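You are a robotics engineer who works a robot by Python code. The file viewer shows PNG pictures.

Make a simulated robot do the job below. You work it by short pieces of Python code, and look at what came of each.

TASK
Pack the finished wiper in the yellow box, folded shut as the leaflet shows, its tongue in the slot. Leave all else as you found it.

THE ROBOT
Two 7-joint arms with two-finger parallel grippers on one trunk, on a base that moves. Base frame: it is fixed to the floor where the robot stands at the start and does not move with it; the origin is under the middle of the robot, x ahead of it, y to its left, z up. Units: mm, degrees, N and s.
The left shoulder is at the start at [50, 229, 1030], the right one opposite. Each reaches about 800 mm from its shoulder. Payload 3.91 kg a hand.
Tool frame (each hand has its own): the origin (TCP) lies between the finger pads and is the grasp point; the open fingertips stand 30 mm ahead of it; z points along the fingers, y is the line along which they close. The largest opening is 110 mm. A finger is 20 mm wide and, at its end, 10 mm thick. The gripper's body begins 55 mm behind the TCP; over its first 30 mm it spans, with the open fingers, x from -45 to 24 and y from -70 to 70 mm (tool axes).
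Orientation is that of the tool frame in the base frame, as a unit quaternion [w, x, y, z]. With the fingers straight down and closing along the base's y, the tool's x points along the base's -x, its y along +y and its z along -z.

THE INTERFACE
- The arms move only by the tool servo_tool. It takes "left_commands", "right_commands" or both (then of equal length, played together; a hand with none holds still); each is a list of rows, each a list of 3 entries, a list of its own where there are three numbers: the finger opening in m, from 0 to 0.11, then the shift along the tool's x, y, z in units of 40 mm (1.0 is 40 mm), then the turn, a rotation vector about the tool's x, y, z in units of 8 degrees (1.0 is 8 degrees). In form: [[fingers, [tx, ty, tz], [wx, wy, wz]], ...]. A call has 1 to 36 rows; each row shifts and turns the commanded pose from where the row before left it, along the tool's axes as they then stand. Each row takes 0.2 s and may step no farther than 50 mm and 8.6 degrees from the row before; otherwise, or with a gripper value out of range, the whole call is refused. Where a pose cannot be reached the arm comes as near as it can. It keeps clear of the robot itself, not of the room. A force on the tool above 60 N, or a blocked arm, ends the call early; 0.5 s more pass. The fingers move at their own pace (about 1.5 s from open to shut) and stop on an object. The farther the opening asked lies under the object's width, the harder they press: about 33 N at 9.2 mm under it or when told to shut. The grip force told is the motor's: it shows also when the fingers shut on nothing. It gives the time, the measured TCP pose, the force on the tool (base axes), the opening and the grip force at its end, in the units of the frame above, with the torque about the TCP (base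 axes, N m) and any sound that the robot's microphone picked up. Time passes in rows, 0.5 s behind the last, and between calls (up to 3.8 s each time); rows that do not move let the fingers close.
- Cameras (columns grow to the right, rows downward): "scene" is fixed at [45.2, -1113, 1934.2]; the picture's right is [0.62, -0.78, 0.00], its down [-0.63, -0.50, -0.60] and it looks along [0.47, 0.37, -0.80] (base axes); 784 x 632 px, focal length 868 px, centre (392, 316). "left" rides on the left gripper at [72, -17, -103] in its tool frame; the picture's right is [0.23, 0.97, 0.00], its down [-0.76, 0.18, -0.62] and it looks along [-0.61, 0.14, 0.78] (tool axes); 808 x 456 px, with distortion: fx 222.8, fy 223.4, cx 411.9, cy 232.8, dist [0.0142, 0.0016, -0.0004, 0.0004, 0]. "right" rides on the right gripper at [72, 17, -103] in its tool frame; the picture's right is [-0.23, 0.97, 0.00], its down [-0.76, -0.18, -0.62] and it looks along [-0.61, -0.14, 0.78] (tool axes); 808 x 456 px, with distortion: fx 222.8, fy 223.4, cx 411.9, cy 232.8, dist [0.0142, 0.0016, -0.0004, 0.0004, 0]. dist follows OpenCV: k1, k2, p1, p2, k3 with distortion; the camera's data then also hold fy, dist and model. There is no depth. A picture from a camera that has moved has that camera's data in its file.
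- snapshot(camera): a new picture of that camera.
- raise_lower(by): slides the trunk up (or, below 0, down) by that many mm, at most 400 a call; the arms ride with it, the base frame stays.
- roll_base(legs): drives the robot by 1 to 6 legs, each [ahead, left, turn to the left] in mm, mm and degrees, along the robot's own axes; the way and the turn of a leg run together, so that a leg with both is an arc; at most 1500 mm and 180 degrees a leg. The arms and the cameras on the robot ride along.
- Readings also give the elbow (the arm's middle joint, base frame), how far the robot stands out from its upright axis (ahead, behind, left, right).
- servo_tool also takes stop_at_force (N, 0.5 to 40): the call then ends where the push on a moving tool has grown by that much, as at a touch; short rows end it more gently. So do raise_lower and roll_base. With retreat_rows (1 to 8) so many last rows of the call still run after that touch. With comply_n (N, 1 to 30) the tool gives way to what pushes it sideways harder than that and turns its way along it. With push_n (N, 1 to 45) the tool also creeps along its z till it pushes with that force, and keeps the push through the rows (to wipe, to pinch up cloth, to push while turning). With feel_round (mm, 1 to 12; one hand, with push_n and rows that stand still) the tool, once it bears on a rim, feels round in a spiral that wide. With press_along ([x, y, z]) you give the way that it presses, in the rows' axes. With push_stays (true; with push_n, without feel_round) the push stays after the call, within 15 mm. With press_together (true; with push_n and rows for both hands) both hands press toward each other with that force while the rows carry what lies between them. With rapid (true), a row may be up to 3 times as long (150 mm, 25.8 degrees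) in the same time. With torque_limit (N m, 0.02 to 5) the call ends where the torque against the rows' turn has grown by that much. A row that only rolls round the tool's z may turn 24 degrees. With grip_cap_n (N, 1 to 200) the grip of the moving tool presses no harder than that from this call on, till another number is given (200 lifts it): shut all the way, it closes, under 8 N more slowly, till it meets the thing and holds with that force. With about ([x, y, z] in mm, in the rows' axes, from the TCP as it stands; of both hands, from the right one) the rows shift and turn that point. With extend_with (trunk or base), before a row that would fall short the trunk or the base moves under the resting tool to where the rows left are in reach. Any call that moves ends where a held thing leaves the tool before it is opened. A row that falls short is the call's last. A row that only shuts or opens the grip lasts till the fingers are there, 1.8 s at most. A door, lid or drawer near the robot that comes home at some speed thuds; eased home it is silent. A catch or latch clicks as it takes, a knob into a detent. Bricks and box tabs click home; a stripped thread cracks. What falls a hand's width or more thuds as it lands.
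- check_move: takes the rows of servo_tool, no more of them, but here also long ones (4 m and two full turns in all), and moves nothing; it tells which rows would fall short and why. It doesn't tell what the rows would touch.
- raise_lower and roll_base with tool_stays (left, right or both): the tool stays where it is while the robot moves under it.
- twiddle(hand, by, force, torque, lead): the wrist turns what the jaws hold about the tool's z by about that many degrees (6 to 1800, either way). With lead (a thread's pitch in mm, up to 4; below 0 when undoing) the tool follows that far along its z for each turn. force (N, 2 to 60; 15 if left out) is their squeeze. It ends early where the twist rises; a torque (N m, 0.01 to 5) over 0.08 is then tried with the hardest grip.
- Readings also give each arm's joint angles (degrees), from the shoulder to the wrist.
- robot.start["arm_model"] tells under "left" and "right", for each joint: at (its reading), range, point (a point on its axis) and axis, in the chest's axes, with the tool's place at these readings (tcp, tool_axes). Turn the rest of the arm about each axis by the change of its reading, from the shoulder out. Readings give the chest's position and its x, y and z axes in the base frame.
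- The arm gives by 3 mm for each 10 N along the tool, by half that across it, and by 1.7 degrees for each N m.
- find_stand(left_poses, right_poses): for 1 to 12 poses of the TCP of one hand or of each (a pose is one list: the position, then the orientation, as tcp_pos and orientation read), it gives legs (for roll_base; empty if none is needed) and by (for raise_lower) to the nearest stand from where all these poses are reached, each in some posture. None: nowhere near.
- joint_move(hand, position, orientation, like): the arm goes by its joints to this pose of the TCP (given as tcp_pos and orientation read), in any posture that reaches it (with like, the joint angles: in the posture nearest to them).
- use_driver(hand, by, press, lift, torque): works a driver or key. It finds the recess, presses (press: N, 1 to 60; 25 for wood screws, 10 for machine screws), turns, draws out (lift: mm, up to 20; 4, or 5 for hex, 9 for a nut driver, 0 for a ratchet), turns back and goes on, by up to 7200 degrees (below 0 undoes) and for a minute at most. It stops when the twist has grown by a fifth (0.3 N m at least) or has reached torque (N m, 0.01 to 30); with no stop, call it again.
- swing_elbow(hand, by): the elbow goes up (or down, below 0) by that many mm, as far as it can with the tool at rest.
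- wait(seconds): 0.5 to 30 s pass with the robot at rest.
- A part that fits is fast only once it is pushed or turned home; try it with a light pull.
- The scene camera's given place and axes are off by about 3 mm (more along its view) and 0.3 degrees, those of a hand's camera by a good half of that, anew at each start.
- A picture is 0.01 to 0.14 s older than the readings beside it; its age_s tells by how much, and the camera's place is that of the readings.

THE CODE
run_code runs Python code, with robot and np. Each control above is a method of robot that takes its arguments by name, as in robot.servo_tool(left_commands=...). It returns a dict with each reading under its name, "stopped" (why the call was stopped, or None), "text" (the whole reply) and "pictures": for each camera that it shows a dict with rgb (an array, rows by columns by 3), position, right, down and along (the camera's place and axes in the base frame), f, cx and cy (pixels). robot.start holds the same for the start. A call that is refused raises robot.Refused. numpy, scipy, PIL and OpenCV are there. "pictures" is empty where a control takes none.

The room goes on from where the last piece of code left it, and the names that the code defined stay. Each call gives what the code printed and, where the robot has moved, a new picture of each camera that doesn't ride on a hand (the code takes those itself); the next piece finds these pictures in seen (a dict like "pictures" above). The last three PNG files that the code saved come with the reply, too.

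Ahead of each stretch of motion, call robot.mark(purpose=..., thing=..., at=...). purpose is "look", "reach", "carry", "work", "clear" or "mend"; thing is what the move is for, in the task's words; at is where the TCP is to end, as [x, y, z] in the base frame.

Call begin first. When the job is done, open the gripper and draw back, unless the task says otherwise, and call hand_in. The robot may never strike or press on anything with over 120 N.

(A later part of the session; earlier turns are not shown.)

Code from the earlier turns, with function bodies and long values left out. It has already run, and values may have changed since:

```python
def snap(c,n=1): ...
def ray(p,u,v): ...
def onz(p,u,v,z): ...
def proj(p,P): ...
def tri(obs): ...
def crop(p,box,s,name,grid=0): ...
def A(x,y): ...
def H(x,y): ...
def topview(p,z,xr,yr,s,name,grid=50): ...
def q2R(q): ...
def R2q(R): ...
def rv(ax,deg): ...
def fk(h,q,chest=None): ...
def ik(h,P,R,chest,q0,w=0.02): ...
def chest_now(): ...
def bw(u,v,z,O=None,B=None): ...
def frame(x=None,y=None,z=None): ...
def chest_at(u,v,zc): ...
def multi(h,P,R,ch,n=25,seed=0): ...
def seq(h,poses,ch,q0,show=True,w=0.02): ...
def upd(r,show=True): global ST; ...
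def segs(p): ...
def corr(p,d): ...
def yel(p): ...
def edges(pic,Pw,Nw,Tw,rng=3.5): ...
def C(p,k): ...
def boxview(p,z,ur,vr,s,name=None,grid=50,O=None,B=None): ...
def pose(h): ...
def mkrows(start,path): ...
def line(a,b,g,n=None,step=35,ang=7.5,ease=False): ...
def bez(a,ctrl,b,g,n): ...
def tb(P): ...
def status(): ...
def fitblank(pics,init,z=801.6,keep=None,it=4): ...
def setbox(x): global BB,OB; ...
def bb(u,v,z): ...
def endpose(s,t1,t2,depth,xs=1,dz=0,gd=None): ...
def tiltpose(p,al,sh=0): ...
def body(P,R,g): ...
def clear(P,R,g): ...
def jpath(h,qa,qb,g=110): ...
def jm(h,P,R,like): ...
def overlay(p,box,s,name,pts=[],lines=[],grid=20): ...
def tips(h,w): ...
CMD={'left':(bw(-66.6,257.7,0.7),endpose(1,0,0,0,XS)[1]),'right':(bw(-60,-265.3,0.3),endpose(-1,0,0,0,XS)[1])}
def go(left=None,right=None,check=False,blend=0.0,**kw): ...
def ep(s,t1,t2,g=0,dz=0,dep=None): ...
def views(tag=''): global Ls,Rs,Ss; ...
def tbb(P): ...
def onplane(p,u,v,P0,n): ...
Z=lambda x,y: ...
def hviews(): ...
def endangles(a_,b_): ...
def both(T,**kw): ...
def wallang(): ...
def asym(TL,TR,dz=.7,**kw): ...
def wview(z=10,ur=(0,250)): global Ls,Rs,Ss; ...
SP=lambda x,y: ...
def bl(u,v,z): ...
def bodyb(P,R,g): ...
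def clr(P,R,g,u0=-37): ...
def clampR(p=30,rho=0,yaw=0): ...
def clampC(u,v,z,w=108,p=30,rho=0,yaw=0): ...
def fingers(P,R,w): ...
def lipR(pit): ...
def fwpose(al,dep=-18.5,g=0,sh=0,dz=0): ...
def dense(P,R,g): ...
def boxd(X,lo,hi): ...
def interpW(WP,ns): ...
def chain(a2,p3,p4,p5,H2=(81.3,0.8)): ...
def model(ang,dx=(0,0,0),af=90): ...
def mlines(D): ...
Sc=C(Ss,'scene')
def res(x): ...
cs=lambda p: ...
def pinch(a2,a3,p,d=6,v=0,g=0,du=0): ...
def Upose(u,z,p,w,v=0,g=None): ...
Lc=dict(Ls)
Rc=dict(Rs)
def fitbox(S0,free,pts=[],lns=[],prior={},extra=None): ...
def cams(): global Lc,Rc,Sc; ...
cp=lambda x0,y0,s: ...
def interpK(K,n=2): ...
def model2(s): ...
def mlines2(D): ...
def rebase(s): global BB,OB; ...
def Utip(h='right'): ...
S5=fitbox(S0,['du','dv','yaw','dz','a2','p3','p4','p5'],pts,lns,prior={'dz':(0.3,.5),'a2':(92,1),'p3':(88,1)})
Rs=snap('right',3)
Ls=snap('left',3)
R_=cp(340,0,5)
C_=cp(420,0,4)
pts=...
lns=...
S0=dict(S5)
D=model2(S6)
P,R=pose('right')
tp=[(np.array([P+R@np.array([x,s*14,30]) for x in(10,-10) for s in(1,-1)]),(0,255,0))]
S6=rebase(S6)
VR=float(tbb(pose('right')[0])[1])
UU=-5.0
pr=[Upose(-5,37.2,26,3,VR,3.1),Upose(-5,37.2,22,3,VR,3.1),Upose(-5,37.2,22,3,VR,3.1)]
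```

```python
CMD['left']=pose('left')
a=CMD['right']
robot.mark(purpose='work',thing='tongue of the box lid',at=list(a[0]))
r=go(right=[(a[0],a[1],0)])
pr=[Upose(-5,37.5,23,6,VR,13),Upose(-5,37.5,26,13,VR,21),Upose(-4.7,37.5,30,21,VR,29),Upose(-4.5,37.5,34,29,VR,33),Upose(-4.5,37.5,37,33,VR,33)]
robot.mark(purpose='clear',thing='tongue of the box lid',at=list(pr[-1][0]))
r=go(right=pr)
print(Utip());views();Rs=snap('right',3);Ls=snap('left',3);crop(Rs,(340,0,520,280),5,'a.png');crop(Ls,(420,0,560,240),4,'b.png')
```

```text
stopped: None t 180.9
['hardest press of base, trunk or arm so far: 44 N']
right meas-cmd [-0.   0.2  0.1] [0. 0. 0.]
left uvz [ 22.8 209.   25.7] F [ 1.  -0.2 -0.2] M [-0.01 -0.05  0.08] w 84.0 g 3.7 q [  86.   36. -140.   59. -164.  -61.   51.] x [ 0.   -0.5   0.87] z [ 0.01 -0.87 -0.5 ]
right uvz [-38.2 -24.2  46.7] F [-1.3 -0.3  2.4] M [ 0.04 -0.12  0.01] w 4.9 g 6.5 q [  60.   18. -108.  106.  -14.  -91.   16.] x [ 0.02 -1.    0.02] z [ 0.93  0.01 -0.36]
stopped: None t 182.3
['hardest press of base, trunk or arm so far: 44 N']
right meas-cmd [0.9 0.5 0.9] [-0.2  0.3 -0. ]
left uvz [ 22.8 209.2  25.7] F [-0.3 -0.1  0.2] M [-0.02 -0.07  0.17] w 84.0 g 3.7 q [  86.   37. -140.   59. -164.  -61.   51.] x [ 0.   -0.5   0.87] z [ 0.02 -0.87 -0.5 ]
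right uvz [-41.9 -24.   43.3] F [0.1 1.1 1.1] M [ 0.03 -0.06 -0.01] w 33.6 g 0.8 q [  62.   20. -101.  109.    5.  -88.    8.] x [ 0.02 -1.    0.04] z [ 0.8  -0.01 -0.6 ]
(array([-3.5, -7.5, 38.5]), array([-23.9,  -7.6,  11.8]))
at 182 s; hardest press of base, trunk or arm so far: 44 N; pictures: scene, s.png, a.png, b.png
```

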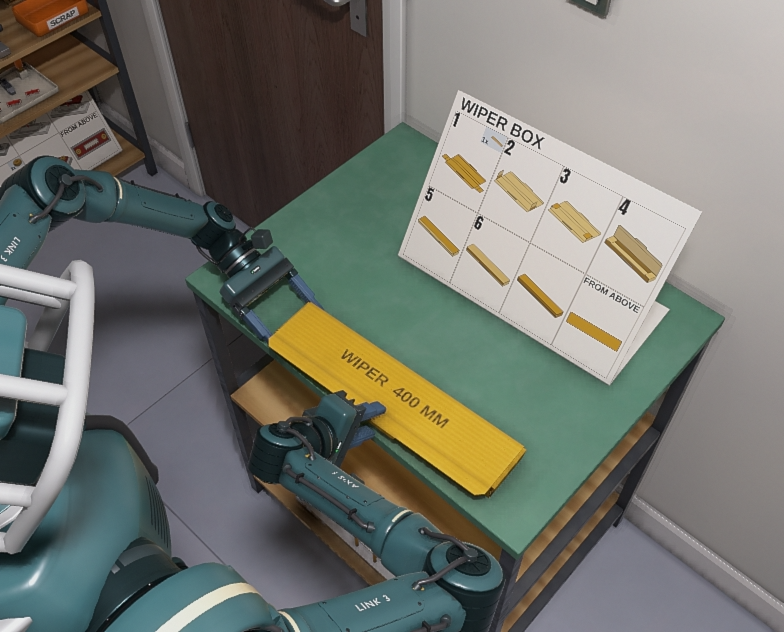

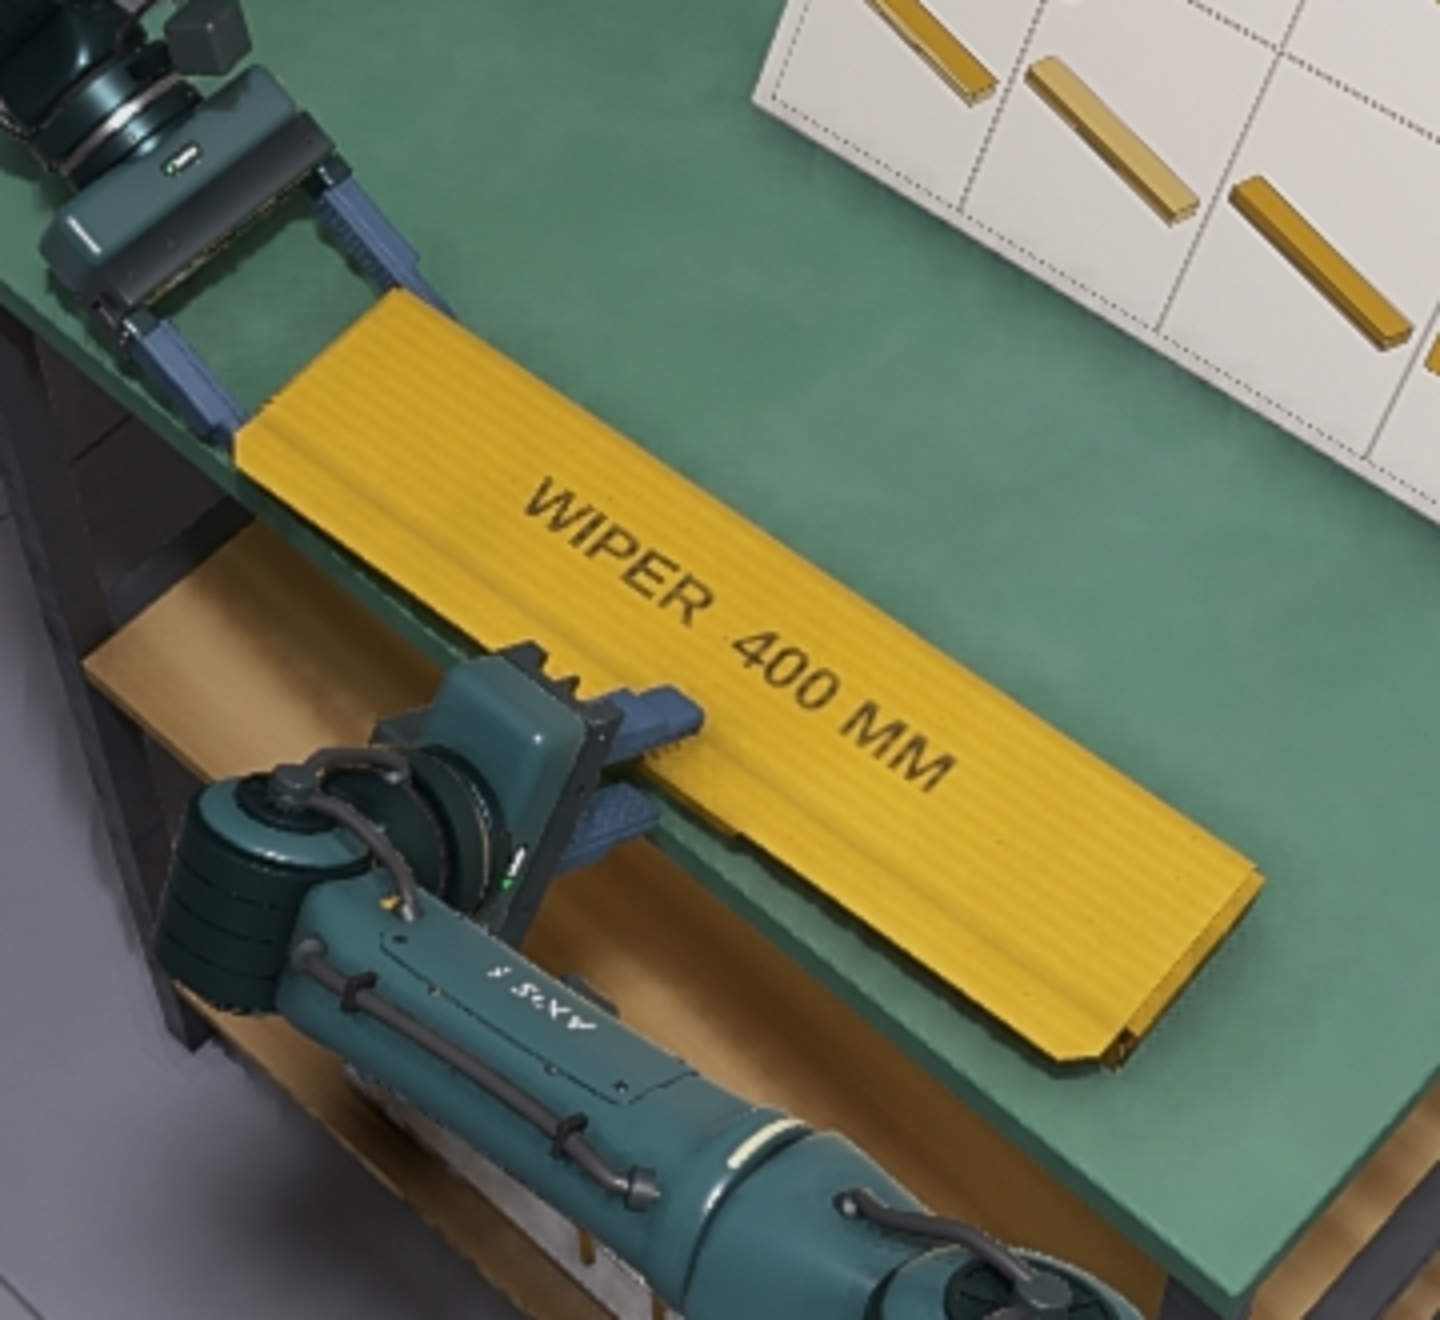

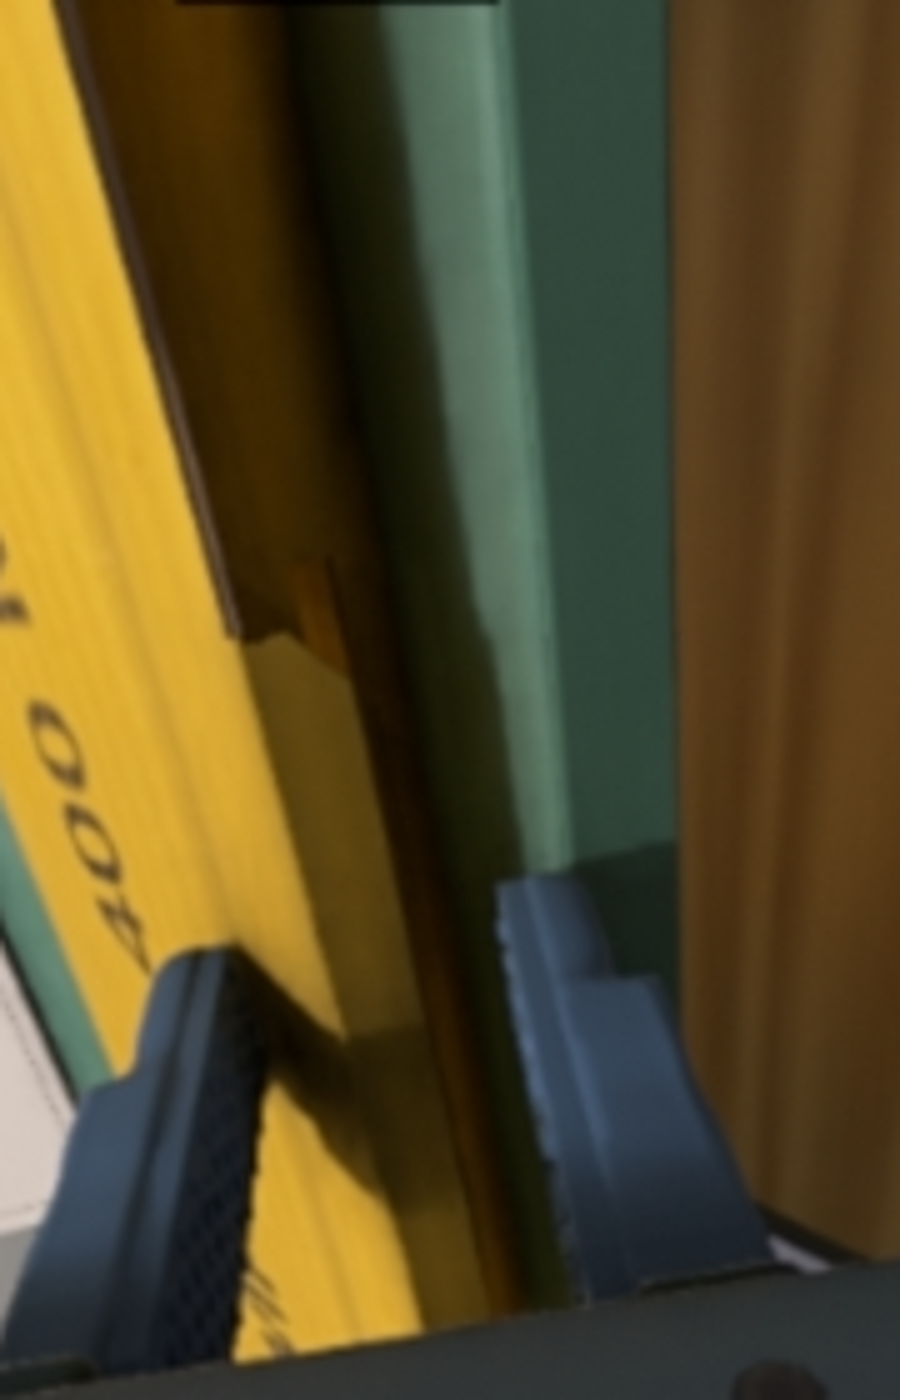

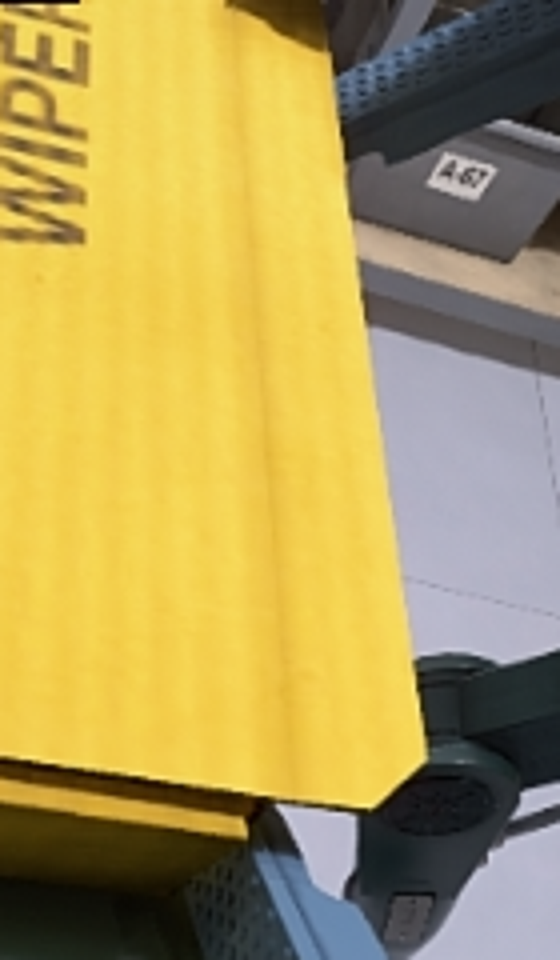

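```python
cams();R_=cp(340,0,5);C_=cp(420,0,4)
pts=[(Sc,'H3L',SP(398,288),.7),(Sc,'chL',SP(236,432),.7),(Sc,'H5L',SP(236,463),.7),(Sc,'tbR',SP(745,832),.5),(Sc,'H5R',SP(1056,1058),.7),(Sc,'chR',SP(1099,1056),.7),(Sc,'H3R',SP(1258,865),.7),(Sc,'H1R',SP(1114,1069),.5),
(Lc,'H4L',C_(297,801),.4),(Lc,'chL',C_(374,809),.4),(Lc,'H5L',C_(428,759),.4),
(Rc,'tbR',R_(240,645),.4),(Rc,'ttR',R_(351,682),.4),(Rc,'s0R',R_(329,557),.5),(Rc,'s1R',R_(292,570),.4)]
lns=[(Lc,('H5L','H5R'),C_(356,250),.5),(Lc,('H4L','H4R'),C_(256,300),.3),(Rc,('H5L','H5R'),R_(60,5),.4),(Rc,('H5L','H5R'),R_(337,1000),.4),(Rc,('H5L','H5R'),R_(424,1320),.4),(Rc,('H4L','H4R'),R_(70,480),.3),(Rc,('H4L','H4R'),R_(205,850),.3),(Rc,('ttL','ttR'),R_(423,1020),.6),(Rc,('ttL','ttR'),R_(490,1310),.6),(Rc,('H1L','H1R'),R_(290,10),.2),(Rc,('H1L','H1R'),R_(398,620),.2)]
S0=dict(S6);S0.update(p5=95)
S7=fitbox(S0,['du','dv','yaw','dz','a2','p3','p4','p5','af'],pts,lns,prior={'dz':(0.3,.5),'a2':(92,1),'p3':(87,2),'af':(92,1.5)})
S7=rebase(S7);D=model2(S7)
for k in ['H1','H3','H4','H5','tt','s0','s1']: print(k,((tbb(D[k+'L'])+tbb(D[k+'R']))/2).round(1))
print(Utip(),fingers(*pose('left'),84))
print('table edge',[tbb(onz(Rc,*R_(x,y),800)).round(1) for x,y in((512,10),(572,860))])
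overlay(Rc,(340,0,520,280),5,'a.png',lines=mlines(D),grid=0)
```

```text
{'du': (0.2, 0.7), 'dv': (-0.2, 0.5), 'yaw': (0.3, 0.2), 'dz': (0.1, 0.5), 'a2': (91.5, 0.9), 'p3': (86.2, 1.1), 'p4': (4.9, 4.2), 'p5': (89.0, 7.1), 'af': (91.8, 1.5)}
[ 0.7  0.6 -0.6  1.1 -0.4  1.  -0.9  0.1  0.5  1.1  0.1  0.7 -0.1  0.9  0.2  0.8 -0.1  0.2 -0.1  0.8 -0.4  1.1 -0.8  1.  -0.6 -1.  -0.4  0.4 -1.   0.6  0.4
  0.   0.8  0.7  0.4  0.1  0.7 -0.3 -0.3  0.7  0.4 -0.3 -0.5 -0.4 -0.2]
H1 [-1.6  0.   0.9]
H3 [80.4  0.  34.9]
H4 [-4.   0.  38.4]
H5 [-26.4  -0.   37.4]
tt [-26.    0.   24.6]
s0 [-1.4  0.   8.1]
s1 [-1.2  0.  14.9]
(array([-3.7, -7. , 38.5]), array([-24.1,  -7. ,  11.8])) [array([[ 83., 190.,  20.],
       [ 84., 200.,   2.],
       [ 94., 199.,   2.]]), array([[ -0., 194.,  19.],
       [  0., 204.,   2.],
       [-10., 205.,   2.]])]
table edge [array([-35.9, -94.9,   0. ]), array([-29.7, -19.5,   0. ])]
at 182 s; hardest press of base, trunk or arm so far: 44 N; pictures: a.png
```

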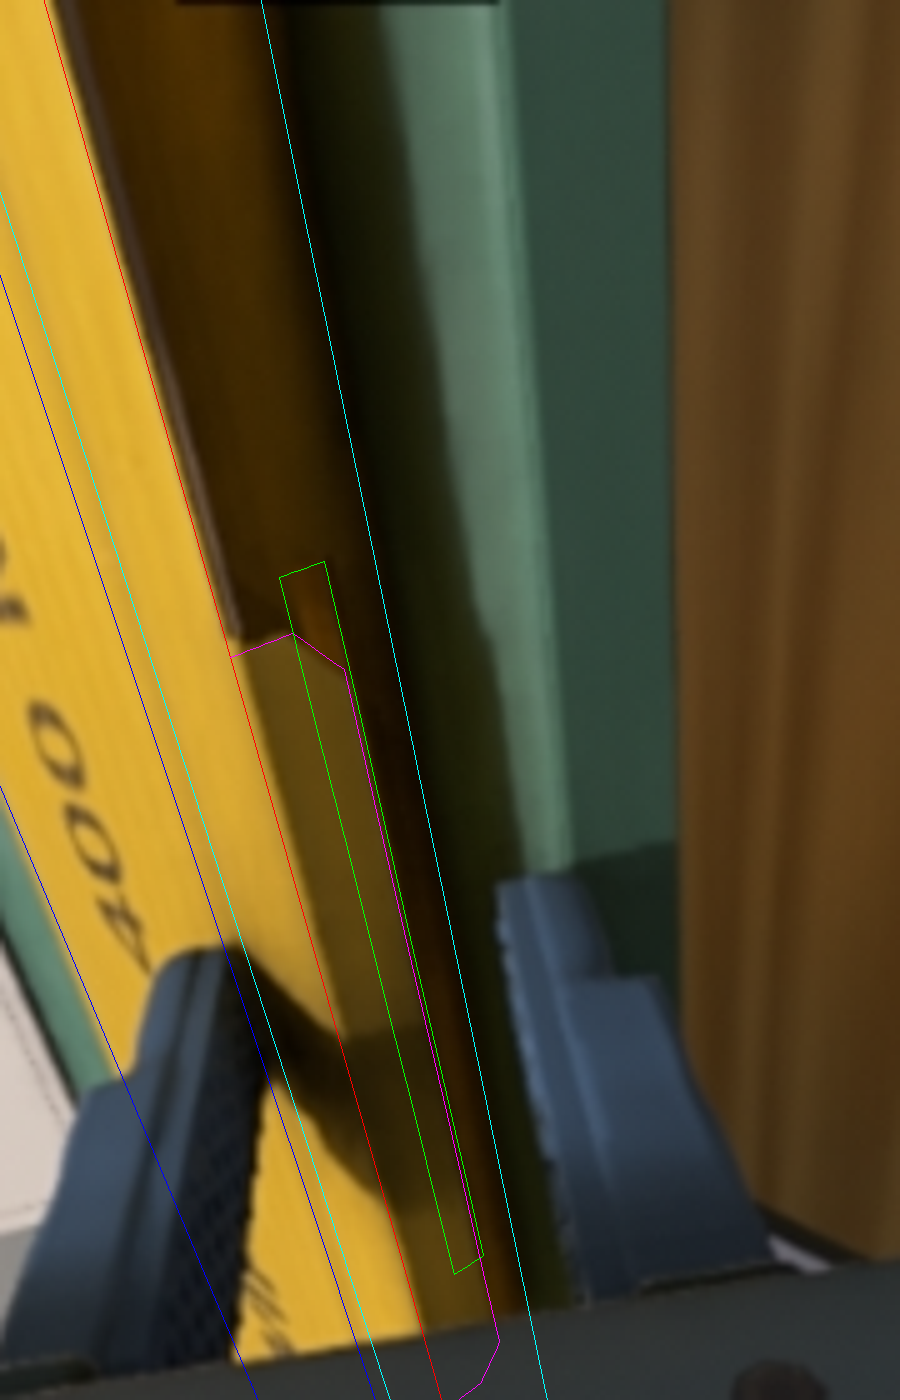

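```python
pr=[Upose(-6,38.3,37,36,-2,33),Upose(-10,38,37,40,6,37),Upose(-14,37.3,37,44,14,41),Upose(-18,36,37,45,21,45),Upose(-20.5,34,37,45,25,45),Upose(-20.8,31.5,37,45,25,45),Upose(-20.3,28.5,37,45,25,45),Upose(-19.4,26,37,45,25,45)]
VR=25
robot.mark(purpose='work',thing='lip of the box lid',at=list(pr[-1][0]))
r=go(right=pr,stop_at_force=14)
print(Utip());views();Rs=snap('right',3);Ls=snap('left',3);crop(Rs,(320,0,520,280),5,'a.png');crop(Ls,(320,0,560,240),4,'b.png')
```

```text
stopped: stopped in row 8 (right hand): the force on the tool changed by as much as was asked; the commanded pose now lies on the row's line, as far along as the tool got t 185.2
['hardest press of base, trunk or arm so far: 44 N']
right meas-cmd [0. 0. 0.] [0. 0. 0.]
left uvz [ 22.5 209.2  25.8] F [ 0.6  1.  -0.4] M [ 0.   -0.03 -0.04] w 83.9 g 3.2 q [  86.   36. -140.   59. -164.  -61.   51.] x [ 0.   -0.5   0.87] z [ 0.01 -0.87 -0.5 ]
right uvz [-63.4   4.   34.5] F [-0.   0.1  5.5] M [ 0.07 -0.19 -0.03] w 45.7 g 2.5 q [  59.   14. -102.  107.    2.  -92.   10.] x [ 0.02 -1.    0.03] z [ 0.81  0.   -0.59]
(array([-19.5,  22.6,  35.3]), array([-46.4,  22.6,  -1.6]))
at 185 s; hardest press of base, trunk or arm so far: 44 N; pictures: scene, s.png, a.png, b.png
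```

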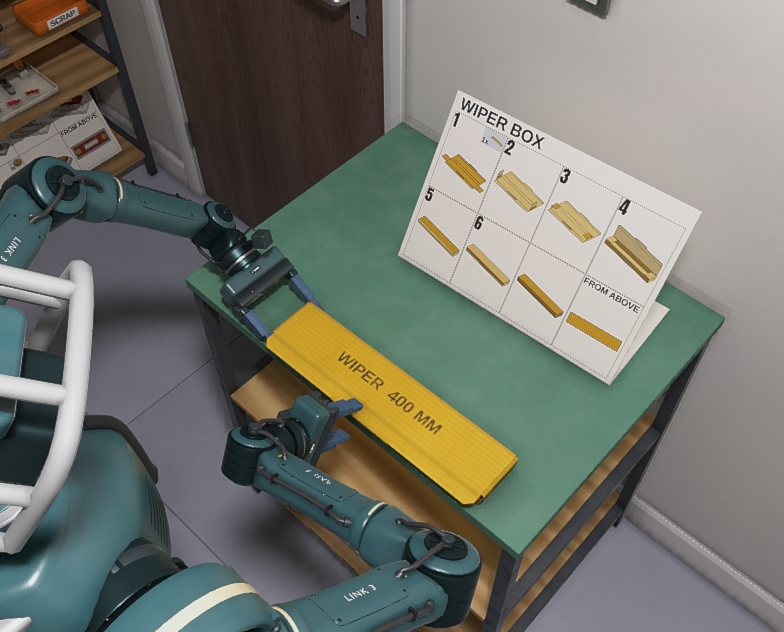

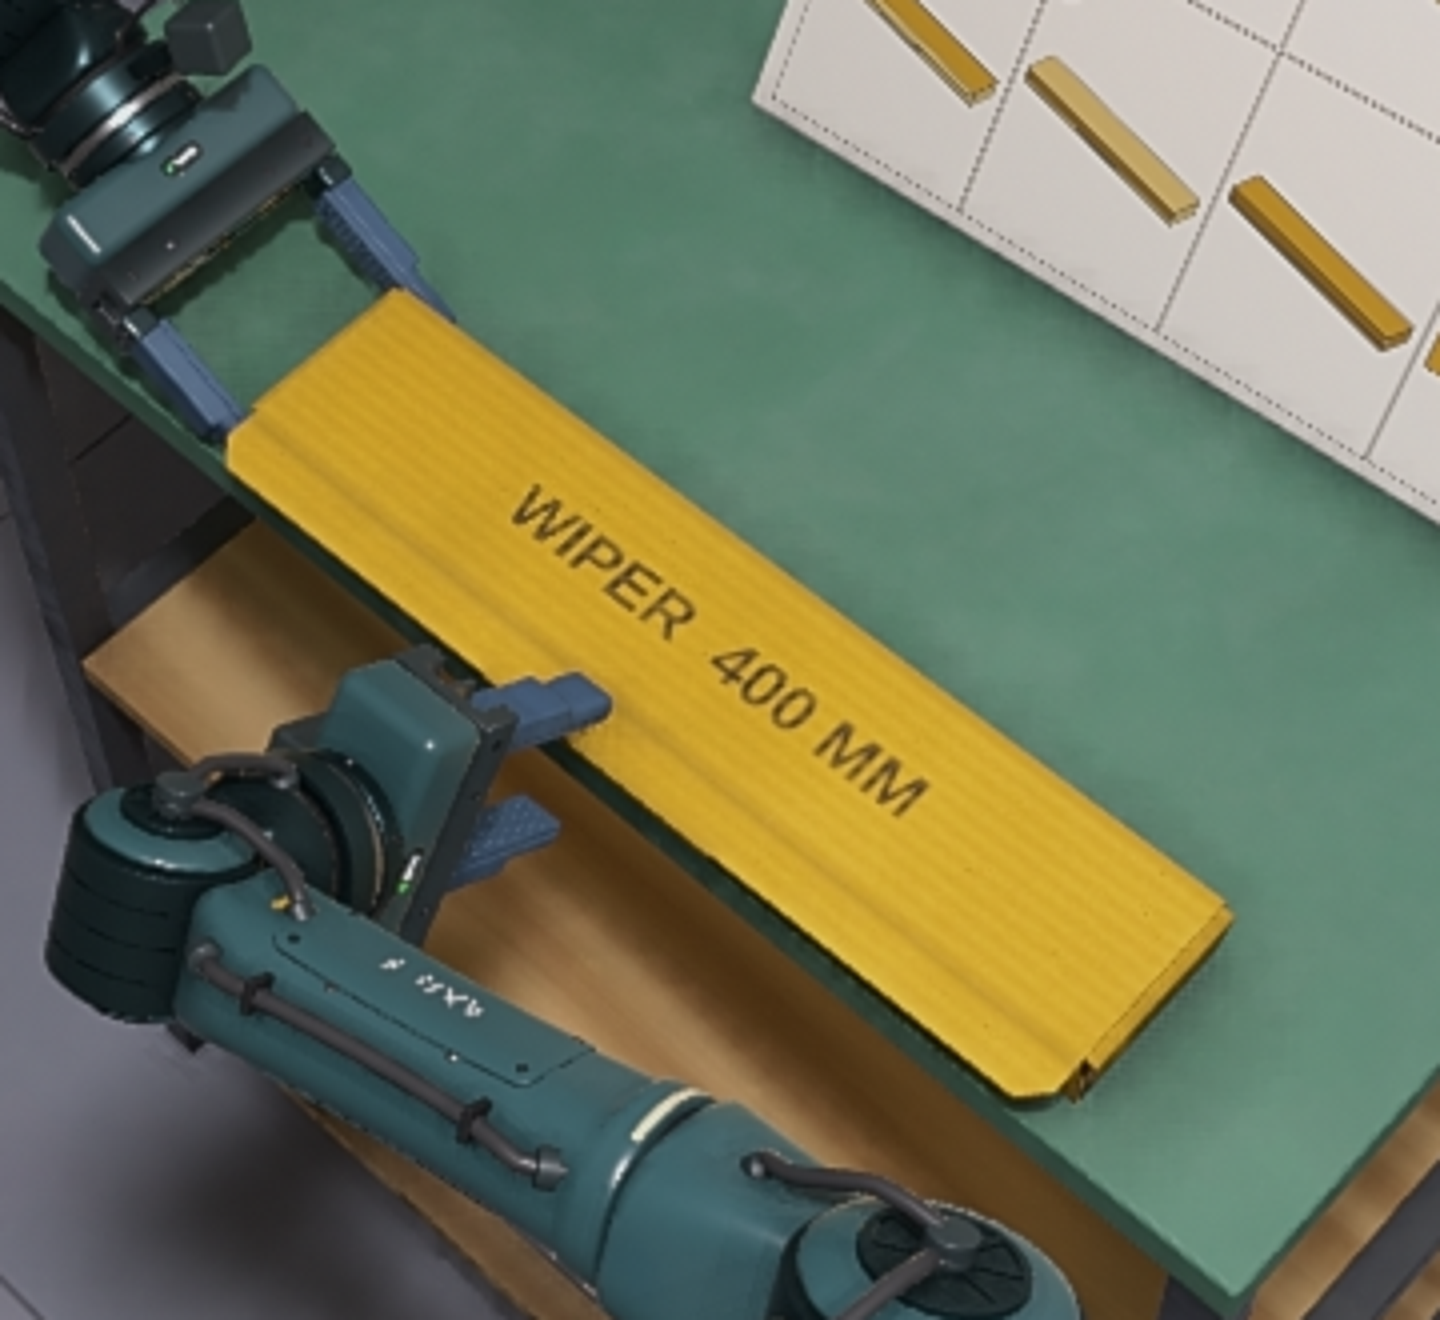

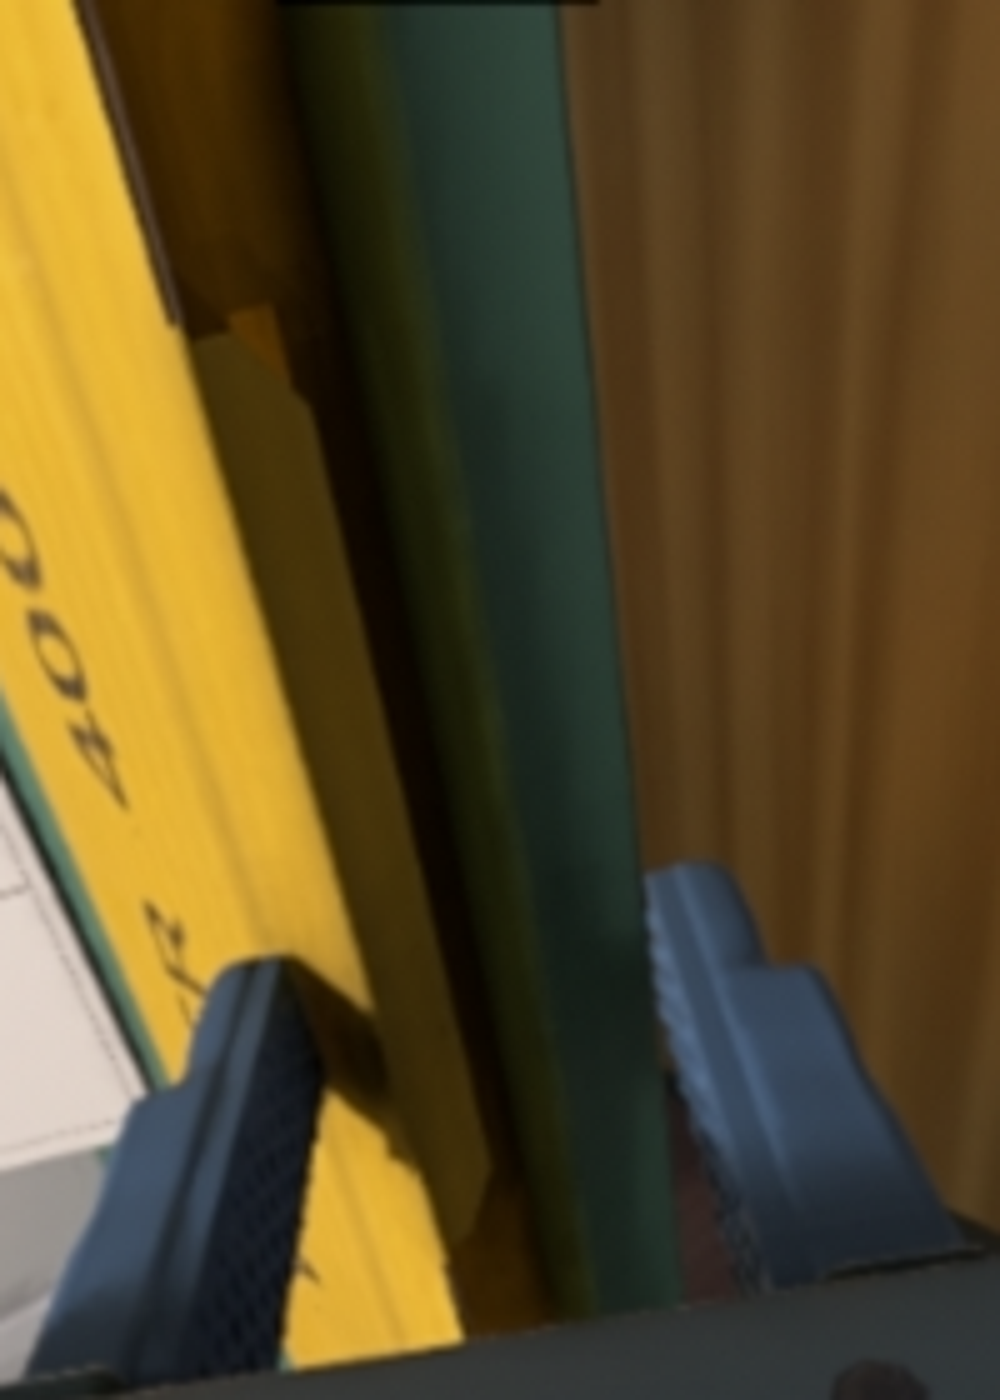

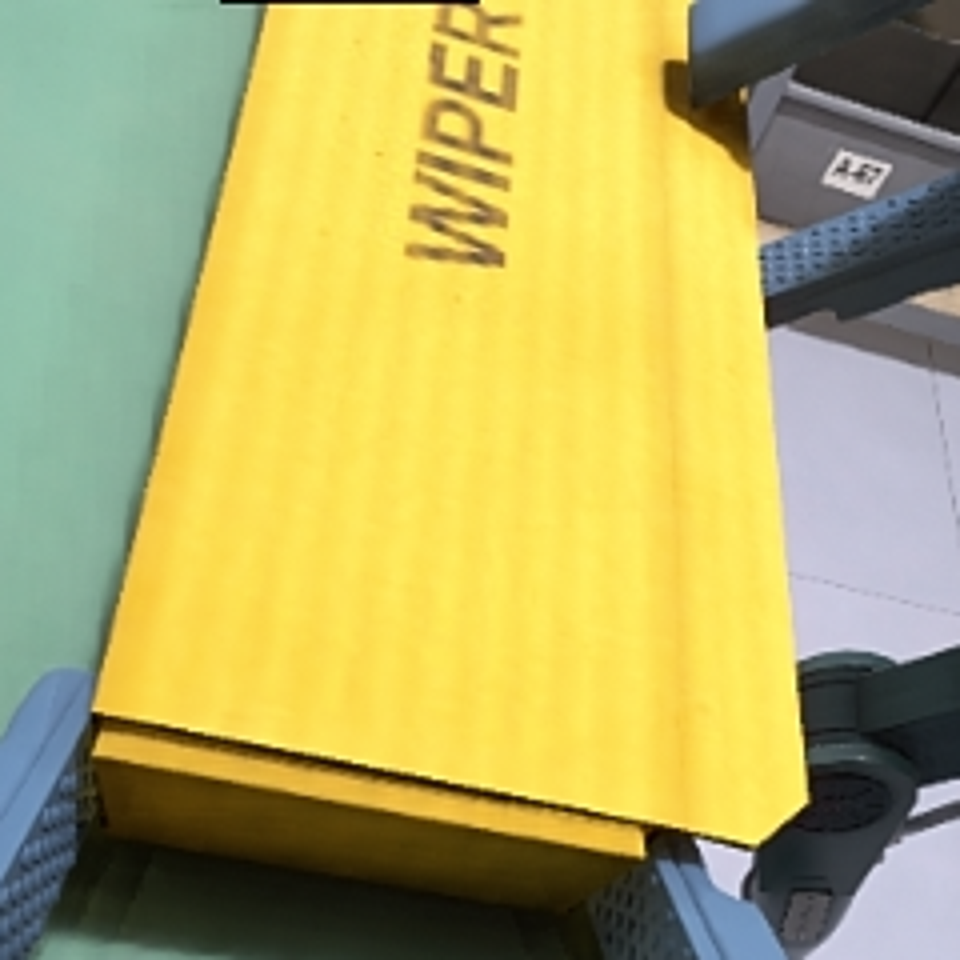

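```python
cams();R_=cp(320,0,5);C_=cp(320,0,4)
pts=[(Sc,'H3L',SP(398,288),.7),(Sc,'chL',SP(229,436),.7),(Sc,'H5L',SP(227,467),.7),(Sc,'H5R',SP(1009,1094),.7),(Sc,'chR',SP(1052,1093),.7),(Sc,'H3R',SP(1225,902),.7),(Sc,'H1R',SP(1077,1100),.5),
(Lc,'H3L',C_(93,714),.5),(Lc,'H4L',C_(682,833),.4),(Lc,'chL',C_(757,848),.4),(Lc,'H5L',C_(807,803),.4),
(Rc,'tbR',R_(186,343),.3),(Rc,'ttR',R_(310,402),.3),(Rc,'ttL',R_(490,1165),.4),(Rc,'s0R',R_(272,300),.4)]
lns=[(Lc,('H5L','H5R'),C_(757,220),.5),(Lc,('H4L','H4R'),C_(676,300),.3),(Lc,('H3L','H3R'),C_(268,5),.5),(Rc,('H5L','H5R'),R_(365,990),.4),(Rc,('H5L','H5R'),R_(464,1330),.4),(Rc,('H4L','H4R'),R_(240,880),.4),(Rc,('H4L','H4R'),R_(385,1330),.3)]
S0=dict(S7);S0.update(p5=93,p3=88)
S8=fitbox(S0,['du','dv','yaw','dz','a2','p3','p4','p5','af'],pts,lns,prior={'dz':(0.2,.5),'a2':(92,1),'p3':(88,1),'af':(92,1.5)})
S8=rebase(S8);D=model2(S8)
for k in ['H1','H3','H4','H5','tt','s0','s1']: print(k,((tbb(D[k+'L'])+tbb(D[k+'R']))/2).round(1))
print(Utip(),fingers(*pose('left'),84))
overlay(Rc,(320,0,520,280),5,'a.png',lines=mlines(D),grid=0);overlay(Lc,(320,0,560,240),4,'b.png',lines=mlines(D),grid=0)
```

```text
{'du': (-9.1, 0.7), 'dv': (1.9, 0.4), 'yaw': (-2.6, 0.2), 'dz': (0.5, 0.4), 'a2': (91.7, 0.8), 'p3': (87.6, 0.8), 'p4': (9.2, 4.0), 'p5': (93.2, 8.7), 'af': (92.0, 1.5)}
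[ 0.8  0.5 -0.4  0.2 -0.2  0.3  0.9  0.9  0.6  0.4  0.3  0.7 -0.2  0.8 -0.6  1.   0.3  0.1 -0.2  0.7 -0.3  1.  -0.9  0.3 -0.9 -1.   0.3  1.1  0.2  0.4  0.4
  0.5 -0.1  0.  -0.2  0.2 -0.7  0.6 -0.3 -0.4  0. ]
H1 [-1.6  0.   1.3]
H3 [80.3  0.  35.3]
H4 [-4.2  0.  36.2]
H5 [-26.4  -0.   32.9]
tt [-23.8  -0.   20.4]
s0 [-1.3 -0.   8.5]
s1 [-1.1 -0.  15.3]
(array([-11.2,  18.3,  35.3]), array([-38.1,  17.1,  -1.6])) [array([[ 83., 190.,  20.],
       [ 84., 200.,   2.],
       [ 94., 200.,   2.]]), array([[ -1., 191.,  19.],
       [ -0., 201.,   2.],
       [-10., 201.,   2.]])]
at 185 s; hardest press of base, trunk or arm so far: 44 N; pictures: a.png, b.png
```

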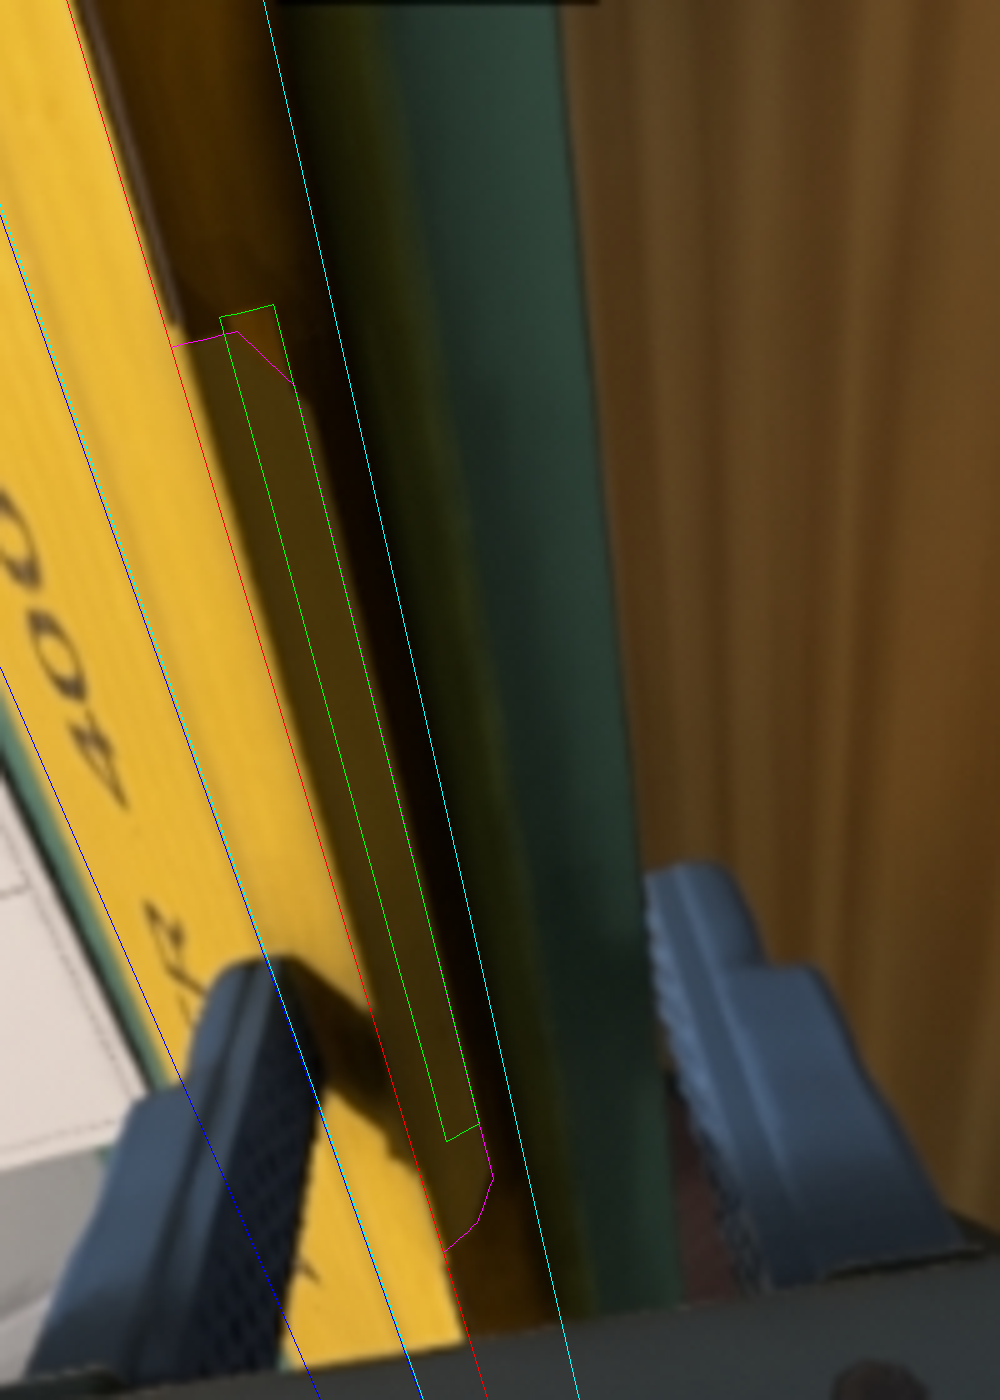

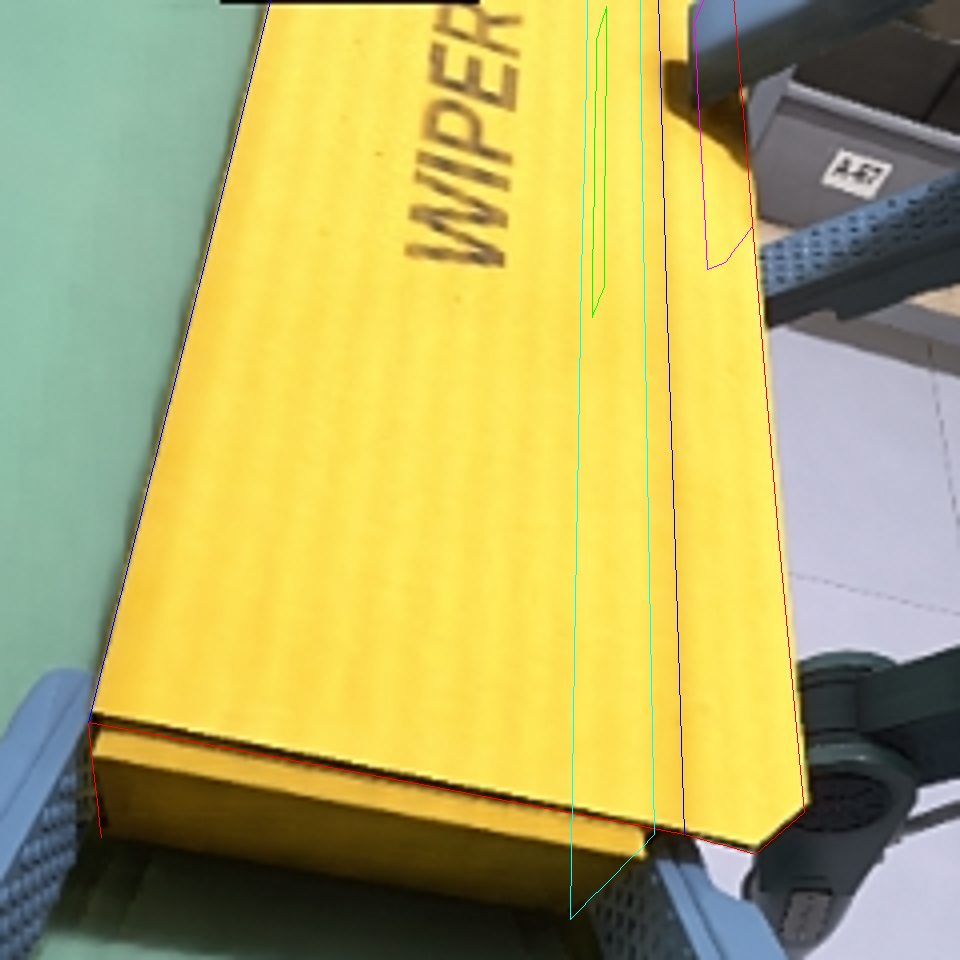

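```python
VR=18.0;UU=-11.4
W=[(43,41,36.3),(50,37,37),(58,33,37.4),(66,30,37.6),(74,30,37.8),(82,30,38),(89,30,38.2),(94,30,38.4),(94,23,38.4),(94,16,38.4),(94,10,38.4),(94,10,38.4)]
gs=[45,41,37,33,30,30,30,30,30,23,16,10]
pr=[Upose(UU,z,p,w,VR,g) for (p,w,z),g in zip(W,gs)]
r=go(right=pr,check=True)
if 'every row' in r['text']:
    robot.mark(purpose='reach',thing='lip of the box lid',at=list(pr[-1][0]))
    r=go(right=pr)
    print(Utip());views();Rs=snap('right',3);Ls=snap('left',3);crop(Rs,(320,0,520,280),5,'a.png');crop(Ls,(320,0,560,240),4,'b.png')
```

```text
every row is in reach
stopped: None t 188.3
['hardest press of base, trunk or arm so far: 44 N']
right meas-cmd [ 0.3  0.3 -2.2] [-0.2  1.3 -0.1]
left uvz [ 22.9 209.1  25.6] F [-0.7 -1.5  2. ] M [-0.   -0.06  0.06] w 83.9 g 3.4 q [  85.   36. -140.   59. -164.  -61.   51.] x [ 0.   -0.5   0.87] z [ 0.01 -0.87 -0.5 ]
right uvz [-28.4   4.9  66.5] F [-0.2  0.1  3.4] M [0.04 0.01 0.01] w 10.3 g 0.2 q [ 67.   7. -76.  74.  69. -97. -28.] x [ 0.02 -1.    0.02] z [-0.09 -0.02 -1.  ]
(array([-11.6,  17.8,  36.2]), array([-21.9,  17.8,  37.1]))
at 188 s; hardest press of base, trunk or arm so far: 44 N; pictures: scene, s.png, a.png, b.png
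```

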